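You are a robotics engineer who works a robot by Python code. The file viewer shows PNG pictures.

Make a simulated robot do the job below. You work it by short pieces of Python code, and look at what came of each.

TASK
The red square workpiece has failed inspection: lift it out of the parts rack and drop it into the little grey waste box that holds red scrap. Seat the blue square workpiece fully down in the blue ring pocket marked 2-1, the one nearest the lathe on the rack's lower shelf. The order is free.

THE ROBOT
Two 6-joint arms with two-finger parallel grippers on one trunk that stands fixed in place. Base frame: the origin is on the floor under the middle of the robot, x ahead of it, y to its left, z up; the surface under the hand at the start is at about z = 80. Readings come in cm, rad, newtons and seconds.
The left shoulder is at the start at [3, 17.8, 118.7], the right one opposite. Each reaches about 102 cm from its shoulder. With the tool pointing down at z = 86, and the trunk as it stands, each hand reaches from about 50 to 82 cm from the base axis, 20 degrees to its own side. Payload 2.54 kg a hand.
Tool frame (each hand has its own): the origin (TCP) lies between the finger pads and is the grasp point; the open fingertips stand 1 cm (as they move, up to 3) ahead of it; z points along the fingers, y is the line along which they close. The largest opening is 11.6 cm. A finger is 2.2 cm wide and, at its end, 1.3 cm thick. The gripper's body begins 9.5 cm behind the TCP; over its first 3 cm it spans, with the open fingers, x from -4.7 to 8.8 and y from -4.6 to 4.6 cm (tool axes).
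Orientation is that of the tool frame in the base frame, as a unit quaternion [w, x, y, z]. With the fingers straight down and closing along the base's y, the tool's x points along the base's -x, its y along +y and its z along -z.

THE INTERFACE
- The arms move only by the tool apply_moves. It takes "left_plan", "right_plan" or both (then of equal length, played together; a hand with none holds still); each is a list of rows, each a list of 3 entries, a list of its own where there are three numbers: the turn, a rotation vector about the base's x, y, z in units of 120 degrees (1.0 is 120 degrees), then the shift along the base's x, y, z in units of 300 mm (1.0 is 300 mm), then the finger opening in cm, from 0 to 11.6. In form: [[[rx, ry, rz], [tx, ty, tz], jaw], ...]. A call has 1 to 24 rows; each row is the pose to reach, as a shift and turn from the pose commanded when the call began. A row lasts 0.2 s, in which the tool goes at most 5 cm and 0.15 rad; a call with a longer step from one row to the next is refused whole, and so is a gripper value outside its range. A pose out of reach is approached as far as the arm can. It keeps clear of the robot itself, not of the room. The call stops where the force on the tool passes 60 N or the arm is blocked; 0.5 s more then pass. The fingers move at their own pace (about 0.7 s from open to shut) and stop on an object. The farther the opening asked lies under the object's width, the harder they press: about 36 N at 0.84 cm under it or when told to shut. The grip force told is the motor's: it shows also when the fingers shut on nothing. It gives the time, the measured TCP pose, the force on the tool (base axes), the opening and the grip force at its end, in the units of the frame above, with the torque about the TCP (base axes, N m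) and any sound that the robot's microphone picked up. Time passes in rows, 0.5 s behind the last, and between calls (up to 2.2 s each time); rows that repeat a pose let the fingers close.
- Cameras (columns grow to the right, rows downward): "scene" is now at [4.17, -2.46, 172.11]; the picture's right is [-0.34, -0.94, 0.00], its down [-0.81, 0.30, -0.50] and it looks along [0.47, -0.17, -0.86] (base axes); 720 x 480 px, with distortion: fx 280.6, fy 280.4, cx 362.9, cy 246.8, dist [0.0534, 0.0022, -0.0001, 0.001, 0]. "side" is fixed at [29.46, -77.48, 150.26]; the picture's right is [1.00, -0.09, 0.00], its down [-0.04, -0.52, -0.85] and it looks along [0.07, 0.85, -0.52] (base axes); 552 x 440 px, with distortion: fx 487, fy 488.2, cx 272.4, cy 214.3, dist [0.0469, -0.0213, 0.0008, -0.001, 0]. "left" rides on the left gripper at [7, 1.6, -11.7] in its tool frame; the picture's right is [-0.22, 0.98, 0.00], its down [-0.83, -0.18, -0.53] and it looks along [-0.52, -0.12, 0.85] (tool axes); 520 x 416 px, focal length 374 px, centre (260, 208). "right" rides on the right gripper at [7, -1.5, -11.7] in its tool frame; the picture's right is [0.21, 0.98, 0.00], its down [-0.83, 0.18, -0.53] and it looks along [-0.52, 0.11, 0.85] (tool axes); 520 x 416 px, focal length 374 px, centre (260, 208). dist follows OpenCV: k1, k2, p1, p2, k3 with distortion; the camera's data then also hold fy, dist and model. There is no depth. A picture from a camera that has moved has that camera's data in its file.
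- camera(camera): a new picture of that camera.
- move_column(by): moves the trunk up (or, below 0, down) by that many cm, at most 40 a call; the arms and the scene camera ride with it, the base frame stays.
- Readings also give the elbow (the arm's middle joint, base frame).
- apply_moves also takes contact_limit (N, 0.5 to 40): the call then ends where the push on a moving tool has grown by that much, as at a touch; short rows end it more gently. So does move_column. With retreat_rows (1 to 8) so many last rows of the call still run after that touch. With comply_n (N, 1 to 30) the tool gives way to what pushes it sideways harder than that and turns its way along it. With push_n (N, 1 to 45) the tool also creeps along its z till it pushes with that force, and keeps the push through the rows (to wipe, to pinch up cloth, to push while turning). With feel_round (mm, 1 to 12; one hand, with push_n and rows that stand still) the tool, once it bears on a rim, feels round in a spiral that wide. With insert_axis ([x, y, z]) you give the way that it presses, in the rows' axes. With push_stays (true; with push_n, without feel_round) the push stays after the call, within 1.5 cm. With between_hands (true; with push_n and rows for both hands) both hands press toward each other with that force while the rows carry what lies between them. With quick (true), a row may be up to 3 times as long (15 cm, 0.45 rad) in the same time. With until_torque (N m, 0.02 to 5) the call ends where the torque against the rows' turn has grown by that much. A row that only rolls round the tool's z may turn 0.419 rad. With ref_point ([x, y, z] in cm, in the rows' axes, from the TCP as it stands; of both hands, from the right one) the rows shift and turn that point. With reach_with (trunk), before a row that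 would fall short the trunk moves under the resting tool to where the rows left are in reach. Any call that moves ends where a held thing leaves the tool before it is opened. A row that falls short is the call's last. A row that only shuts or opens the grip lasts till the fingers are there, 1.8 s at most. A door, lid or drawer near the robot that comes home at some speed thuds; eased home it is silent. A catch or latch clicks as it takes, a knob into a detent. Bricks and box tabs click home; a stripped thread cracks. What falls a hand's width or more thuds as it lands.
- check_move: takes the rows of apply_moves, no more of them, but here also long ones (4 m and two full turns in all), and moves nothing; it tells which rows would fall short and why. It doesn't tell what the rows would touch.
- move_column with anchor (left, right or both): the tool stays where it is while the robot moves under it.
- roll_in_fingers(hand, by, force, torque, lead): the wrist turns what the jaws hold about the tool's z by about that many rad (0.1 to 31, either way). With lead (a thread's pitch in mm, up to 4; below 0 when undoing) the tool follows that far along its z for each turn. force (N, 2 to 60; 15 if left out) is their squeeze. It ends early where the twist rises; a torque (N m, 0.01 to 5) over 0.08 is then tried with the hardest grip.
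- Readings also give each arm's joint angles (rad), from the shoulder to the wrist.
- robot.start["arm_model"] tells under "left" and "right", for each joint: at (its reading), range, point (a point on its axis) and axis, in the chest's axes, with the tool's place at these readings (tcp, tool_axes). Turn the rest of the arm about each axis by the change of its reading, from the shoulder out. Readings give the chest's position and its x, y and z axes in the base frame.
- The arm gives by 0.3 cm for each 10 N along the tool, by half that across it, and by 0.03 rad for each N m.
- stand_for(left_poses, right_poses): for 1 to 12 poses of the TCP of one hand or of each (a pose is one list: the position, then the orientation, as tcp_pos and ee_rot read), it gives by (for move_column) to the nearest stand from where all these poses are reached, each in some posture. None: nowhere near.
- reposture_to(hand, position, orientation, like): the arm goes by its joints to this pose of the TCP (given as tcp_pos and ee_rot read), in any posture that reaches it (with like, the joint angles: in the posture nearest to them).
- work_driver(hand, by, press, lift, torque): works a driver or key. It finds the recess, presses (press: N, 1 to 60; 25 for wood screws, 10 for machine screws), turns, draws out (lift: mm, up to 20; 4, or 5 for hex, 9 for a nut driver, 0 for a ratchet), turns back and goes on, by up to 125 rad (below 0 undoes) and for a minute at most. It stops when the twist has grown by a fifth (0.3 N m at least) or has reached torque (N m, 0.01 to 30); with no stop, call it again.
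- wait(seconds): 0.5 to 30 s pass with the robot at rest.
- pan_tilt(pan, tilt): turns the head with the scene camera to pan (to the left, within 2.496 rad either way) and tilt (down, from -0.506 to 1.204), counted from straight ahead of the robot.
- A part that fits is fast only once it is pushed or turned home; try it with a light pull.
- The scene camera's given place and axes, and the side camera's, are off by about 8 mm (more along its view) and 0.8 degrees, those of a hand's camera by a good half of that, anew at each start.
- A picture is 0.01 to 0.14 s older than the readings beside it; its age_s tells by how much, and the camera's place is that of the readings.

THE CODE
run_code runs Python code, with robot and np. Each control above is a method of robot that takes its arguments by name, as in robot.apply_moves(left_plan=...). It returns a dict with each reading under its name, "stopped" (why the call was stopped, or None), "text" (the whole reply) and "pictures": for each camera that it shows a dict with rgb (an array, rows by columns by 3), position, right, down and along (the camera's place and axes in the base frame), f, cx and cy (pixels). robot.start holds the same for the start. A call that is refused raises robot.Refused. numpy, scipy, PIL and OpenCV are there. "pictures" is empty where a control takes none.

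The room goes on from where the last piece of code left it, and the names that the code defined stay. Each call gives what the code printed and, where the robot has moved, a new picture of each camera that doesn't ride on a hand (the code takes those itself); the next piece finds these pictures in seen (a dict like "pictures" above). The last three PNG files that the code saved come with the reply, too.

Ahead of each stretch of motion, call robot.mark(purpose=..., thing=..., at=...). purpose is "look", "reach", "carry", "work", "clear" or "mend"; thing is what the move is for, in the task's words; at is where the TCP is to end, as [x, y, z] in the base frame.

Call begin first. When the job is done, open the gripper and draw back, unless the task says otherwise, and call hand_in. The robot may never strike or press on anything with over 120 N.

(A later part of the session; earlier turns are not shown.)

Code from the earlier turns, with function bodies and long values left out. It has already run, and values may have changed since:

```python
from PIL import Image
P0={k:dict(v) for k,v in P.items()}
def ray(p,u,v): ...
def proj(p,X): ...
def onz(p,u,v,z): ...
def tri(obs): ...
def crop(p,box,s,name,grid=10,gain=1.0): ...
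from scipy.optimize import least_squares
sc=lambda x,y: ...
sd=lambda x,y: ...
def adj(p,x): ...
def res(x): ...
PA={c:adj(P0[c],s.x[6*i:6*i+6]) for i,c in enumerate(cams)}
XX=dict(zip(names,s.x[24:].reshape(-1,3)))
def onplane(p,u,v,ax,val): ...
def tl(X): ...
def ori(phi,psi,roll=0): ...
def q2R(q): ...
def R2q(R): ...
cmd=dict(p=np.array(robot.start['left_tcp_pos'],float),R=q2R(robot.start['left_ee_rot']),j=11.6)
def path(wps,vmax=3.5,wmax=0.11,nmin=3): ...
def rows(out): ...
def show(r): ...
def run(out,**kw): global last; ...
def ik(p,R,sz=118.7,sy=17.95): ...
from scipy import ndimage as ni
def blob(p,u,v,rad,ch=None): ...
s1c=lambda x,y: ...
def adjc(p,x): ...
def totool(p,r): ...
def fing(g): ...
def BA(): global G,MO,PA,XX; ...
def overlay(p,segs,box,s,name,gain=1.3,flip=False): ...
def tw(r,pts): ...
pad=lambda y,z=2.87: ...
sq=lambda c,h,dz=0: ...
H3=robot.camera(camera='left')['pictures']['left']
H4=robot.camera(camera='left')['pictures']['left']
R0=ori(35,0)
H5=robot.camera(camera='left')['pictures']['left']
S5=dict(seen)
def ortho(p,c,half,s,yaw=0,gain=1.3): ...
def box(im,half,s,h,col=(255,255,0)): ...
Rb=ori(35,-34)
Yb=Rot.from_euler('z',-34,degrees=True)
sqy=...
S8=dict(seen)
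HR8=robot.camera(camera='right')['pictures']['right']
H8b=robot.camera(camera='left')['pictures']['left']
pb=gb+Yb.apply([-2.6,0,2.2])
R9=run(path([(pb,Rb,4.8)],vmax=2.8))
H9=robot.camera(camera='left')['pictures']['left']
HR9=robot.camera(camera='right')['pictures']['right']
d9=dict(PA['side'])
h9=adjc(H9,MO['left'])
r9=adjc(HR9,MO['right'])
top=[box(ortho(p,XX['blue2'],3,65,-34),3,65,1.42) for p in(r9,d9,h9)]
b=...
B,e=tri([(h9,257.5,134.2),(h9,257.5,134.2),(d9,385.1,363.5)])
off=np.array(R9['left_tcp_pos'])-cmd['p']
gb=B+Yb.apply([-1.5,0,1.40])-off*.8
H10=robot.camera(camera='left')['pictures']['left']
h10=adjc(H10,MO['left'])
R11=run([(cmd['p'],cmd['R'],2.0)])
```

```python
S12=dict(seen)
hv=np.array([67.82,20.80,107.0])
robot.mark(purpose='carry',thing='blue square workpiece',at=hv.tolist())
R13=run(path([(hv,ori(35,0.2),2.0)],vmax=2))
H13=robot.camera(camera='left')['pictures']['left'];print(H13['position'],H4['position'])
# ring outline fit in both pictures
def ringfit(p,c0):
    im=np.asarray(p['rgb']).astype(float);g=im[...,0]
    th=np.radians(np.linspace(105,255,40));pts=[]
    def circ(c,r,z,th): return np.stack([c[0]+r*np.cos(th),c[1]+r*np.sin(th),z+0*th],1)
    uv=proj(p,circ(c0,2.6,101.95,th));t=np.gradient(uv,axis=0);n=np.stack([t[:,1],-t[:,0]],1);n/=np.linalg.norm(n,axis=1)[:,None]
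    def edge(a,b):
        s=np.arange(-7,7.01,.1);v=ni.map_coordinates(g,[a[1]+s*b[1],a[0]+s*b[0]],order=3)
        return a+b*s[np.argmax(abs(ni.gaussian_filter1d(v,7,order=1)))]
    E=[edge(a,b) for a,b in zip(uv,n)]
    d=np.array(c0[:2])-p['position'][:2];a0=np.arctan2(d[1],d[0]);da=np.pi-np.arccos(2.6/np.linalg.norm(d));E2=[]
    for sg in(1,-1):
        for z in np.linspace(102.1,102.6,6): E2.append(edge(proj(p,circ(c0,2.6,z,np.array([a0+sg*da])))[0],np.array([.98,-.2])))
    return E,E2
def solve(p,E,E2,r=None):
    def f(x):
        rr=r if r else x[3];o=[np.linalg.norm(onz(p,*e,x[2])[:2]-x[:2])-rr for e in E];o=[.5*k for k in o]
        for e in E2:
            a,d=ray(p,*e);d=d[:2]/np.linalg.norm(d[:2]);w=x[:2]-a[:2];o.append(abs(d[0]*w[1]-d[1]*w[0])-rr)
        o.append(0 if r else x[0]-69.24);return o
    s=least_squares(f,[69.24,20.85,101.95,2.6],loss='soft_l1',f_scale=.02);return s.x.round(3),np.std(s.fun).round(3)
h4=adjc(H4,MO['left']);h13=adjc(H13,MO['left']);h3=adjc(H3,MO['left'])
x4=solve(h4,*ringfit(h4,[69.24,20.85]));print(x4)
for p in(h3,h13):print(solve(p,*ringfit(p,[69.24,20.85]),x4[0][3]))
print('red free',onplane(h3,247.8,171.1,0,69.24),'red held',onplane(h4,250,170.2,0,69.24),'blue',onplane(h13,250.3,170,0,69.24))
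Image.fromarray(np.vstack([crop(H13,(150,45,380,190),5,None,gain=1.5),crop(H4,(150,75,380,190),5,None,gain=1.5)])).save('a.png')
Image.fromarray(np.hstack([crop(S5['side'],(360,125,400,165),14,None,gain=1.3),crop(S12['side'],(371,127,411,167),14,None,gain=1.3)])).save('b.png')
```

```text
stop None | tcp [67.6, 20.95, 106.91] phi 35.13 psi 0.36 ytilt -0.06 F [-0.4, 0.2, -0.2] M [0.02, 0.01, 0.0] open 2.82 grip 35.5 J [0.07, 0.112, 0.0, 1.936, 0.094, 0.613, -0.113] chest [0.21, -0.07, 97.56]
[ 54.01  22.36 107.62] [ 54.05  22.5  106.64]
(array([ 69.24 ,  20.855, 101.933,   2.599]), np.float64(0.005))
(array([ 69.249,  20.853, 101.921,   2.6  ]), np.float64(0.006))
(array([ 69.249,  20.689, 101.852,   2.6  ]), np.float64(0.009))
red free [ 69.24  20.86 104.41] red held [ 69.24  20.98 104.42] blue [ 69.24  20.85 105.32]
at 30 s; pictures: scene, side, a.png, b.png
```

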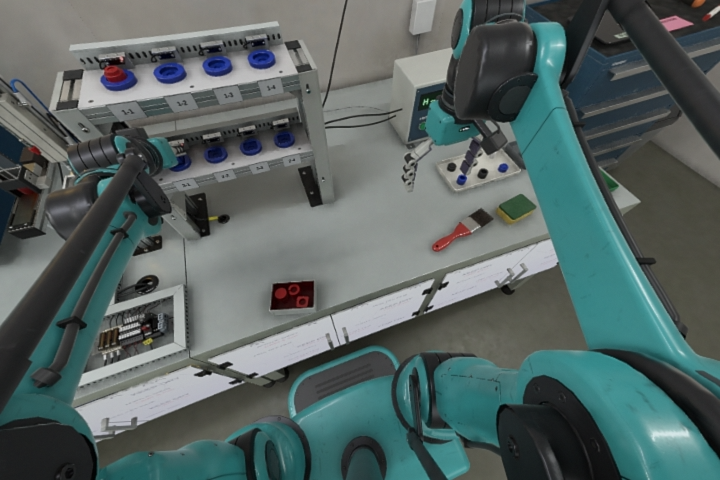

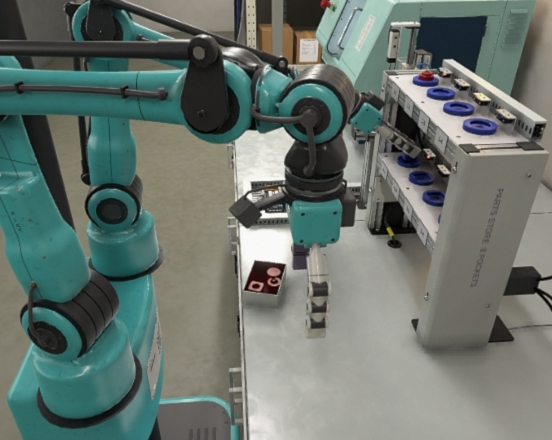

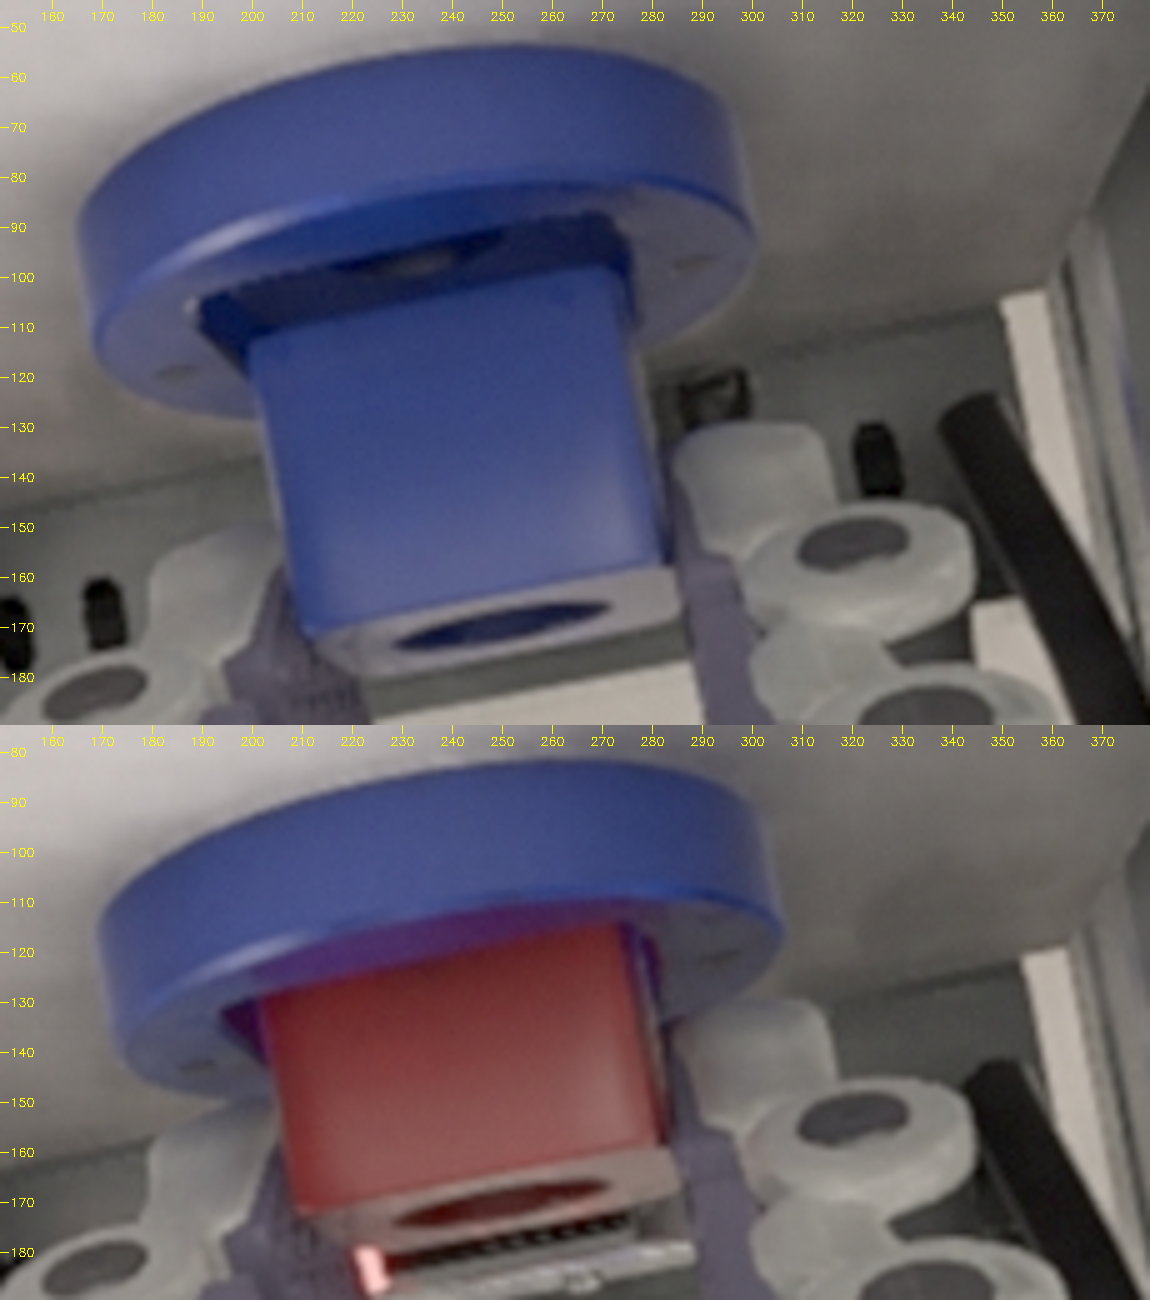

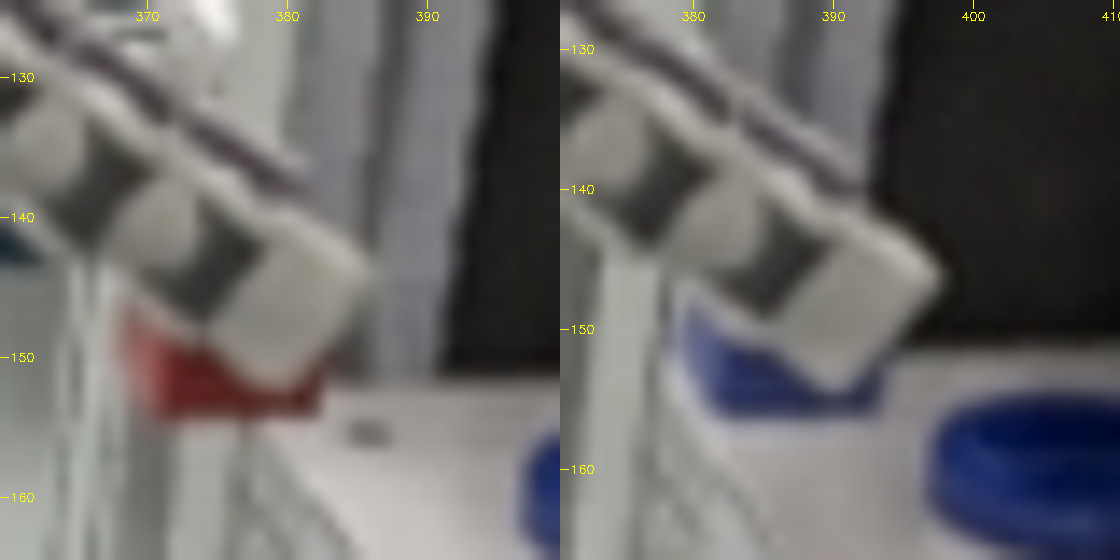

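```python
Rs=cmd['R'];b=hv+[.03,-.16,0]
robot.mark(purpose='carry',thing='blue square workpiece',at=(b+[0,0,-1.1]).round(2).tolist())
R14=run([(b+[0,0,-dz],Rs,2.0) for dz in(.08,.25,.5,.75,.95,1.08,1.2)],contact_limit=5)
H14=robot.camera(camera='left')['pictures']['left'];h14=adjc(H14,MO['left'])
print(solve(h14,*ringfit(h14,[69.24,20.78]),2.6))
print('blue',onplane(h14,250.3,170,0,69.24))
Image.fromarray(np.vstack([crop(H14,(150,65,380,190),5,None,gain=1.5),crop(H4,(150,65,380,190),5,None,gain=1.5)])).save('a.png')
```

```text
stop stopped in row 7 (left hand): the force on the tool changed by as much as was asked; the commanded pose now lies on the row's line, as far along as the tool got | tcp [67.85, 20.69, 105.83] phi 34.97 psi 0.26 ytilt -0.00 F [0.0, -0.2, 2.1] M [0.0, 0.0, -0.02] open 2.82 grip 34.8 J [0.065, 0.126, 0.0, 1.969, 0.087, 0.611, -0.105] chest [0.18, -0.08, 97.56]
(array([ 69.279,  20.82 , 101.948,   2.6  ]), np.float64(0.006))
blue [ 69.24  20.77 104.46]
at 32 s; pictures: scene, side, a.png
```

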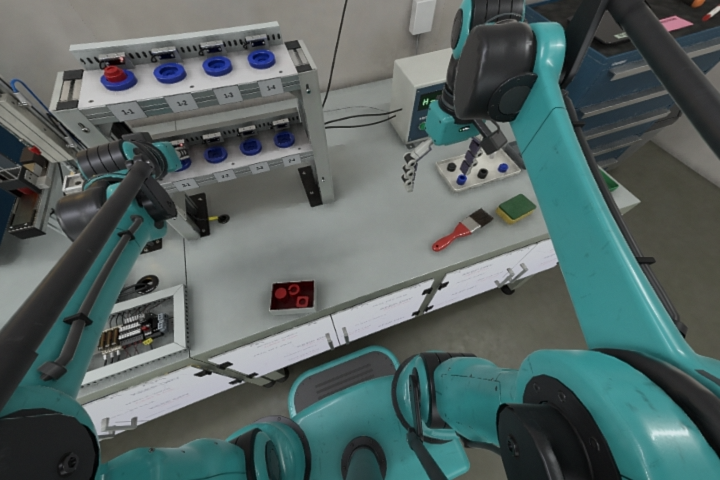

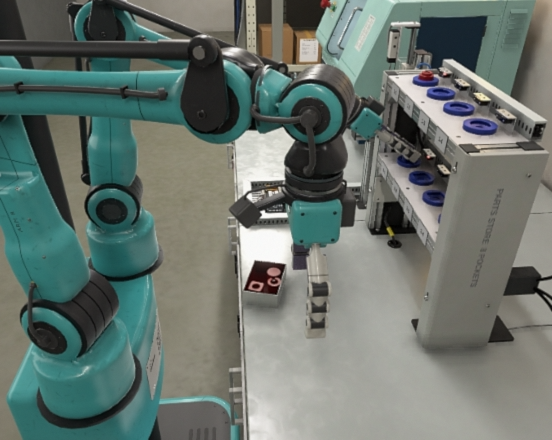

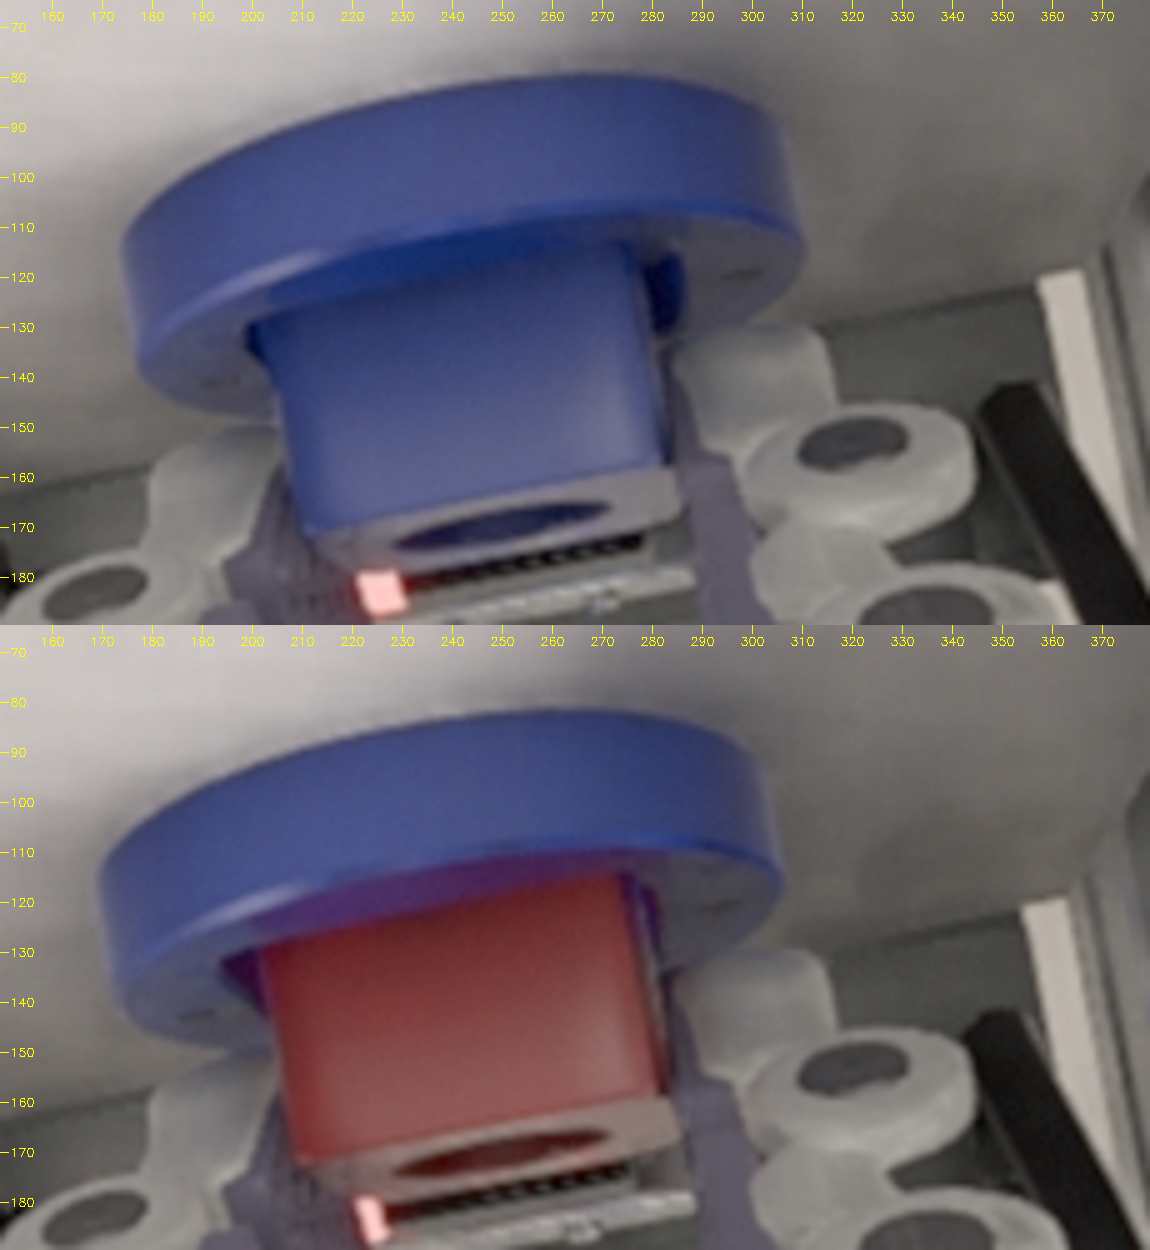

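```python
pe=np.array([53,20.7,110.5])
robot.mark(purpose='clear',thing='blue square workpiece',at=pe.tolist())
p0=cmd['p'].copy();Rc=cmd['R'];cmd['j']=4.8
o=[(p0,Rc,4.8)]+path([(p0+[-4,0,1.8],Rc,4.8),(pe,Rc,4.8)],vmax=2.8)
R15=run(o)
H15=robot.camera(camera='left')['pictures']['left'];h15=adjc(H15,MO['left'])
overlay(h15,[(sq(XX['red'],1.4),(0,255,255))],(180,20,360,170),6,'a.png',gain=1.4)
sc_=robot.camera(camera='scene')['pictures']['scene'];sd_=robot.camera(camera='side')['pictures']['side']
crop(sc_,(60,30,400,330),3,'b.png',grid=20,gain=1.3)
Image.fromarray(np.vstack([np.hstack([crop(p,(385,135,445,185),8,None,gain=1.4),crop(p,(235,255,295,305),8,None,gain=1.2)]) for p in(P0['side'],sd_)])).save('c.png')
```

```text
stop None | tcp [53.04, 20.65, 110.58] phi 34.97 psi 0.36 ytilt -0.06 F [0.2, 0.2, 0.0] M [0.0, 0.0, 0.02] open 4.84 grip 0.0 J [0.094, -0.354, 0.0, 1.756, 0.129, 0.614, -0.157] chest [0.14, -0.07, 97.56]
at 35 s; pictures: scene, side, a.png, b.png, c.png
```

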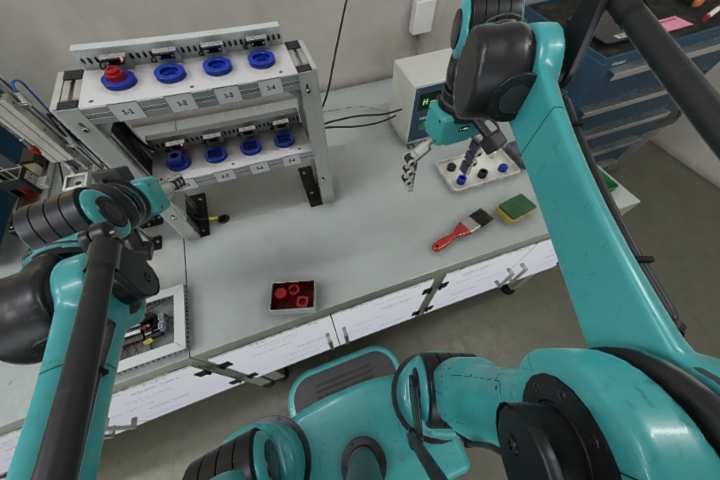

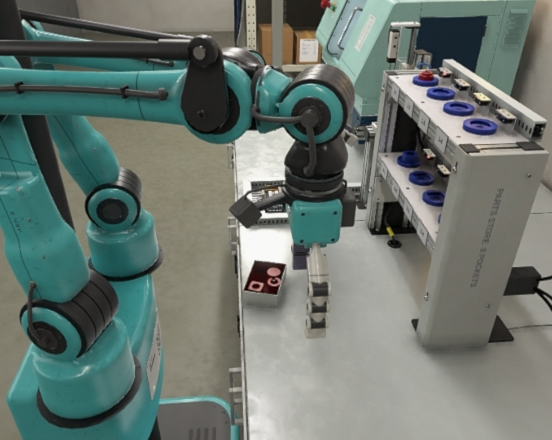

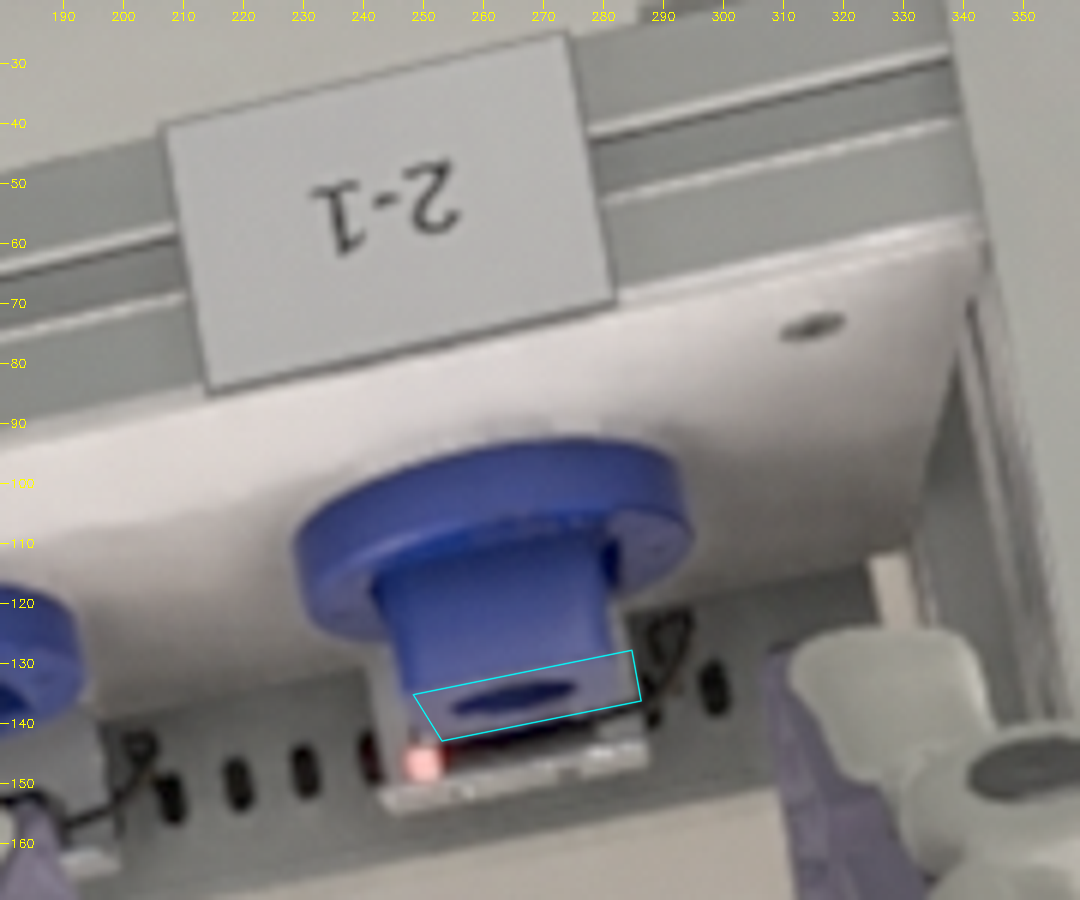

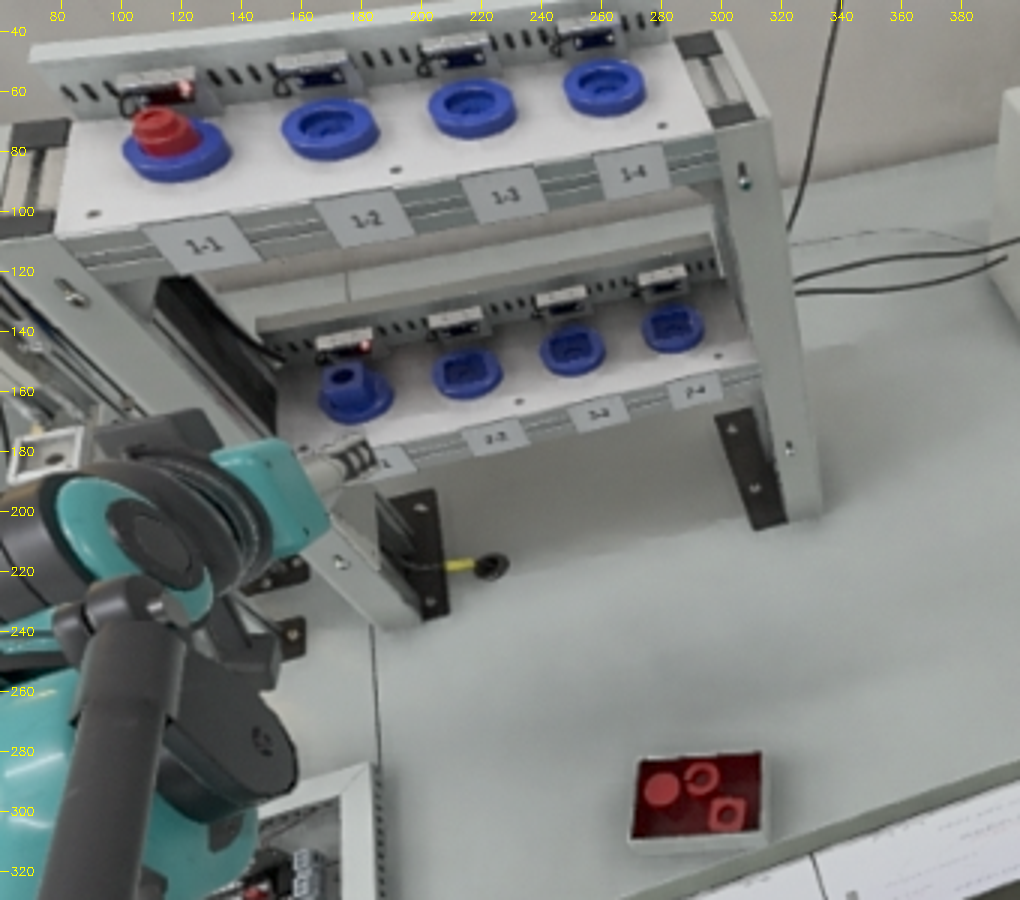

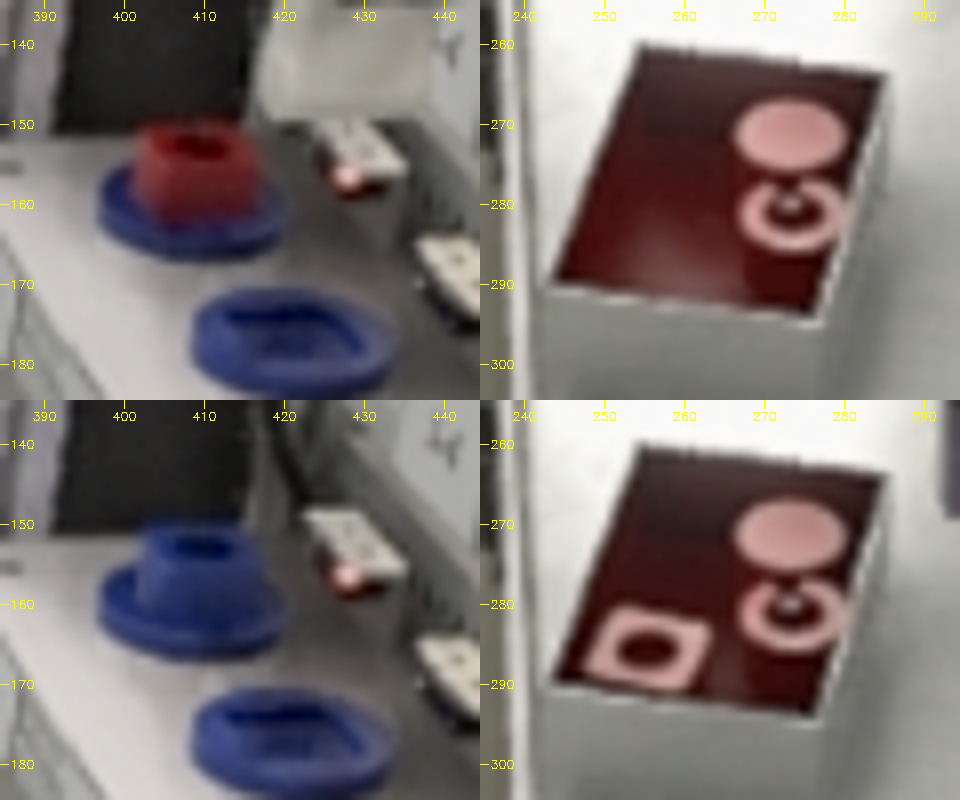

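Request:
hand_in()

```text
Handed in.
```

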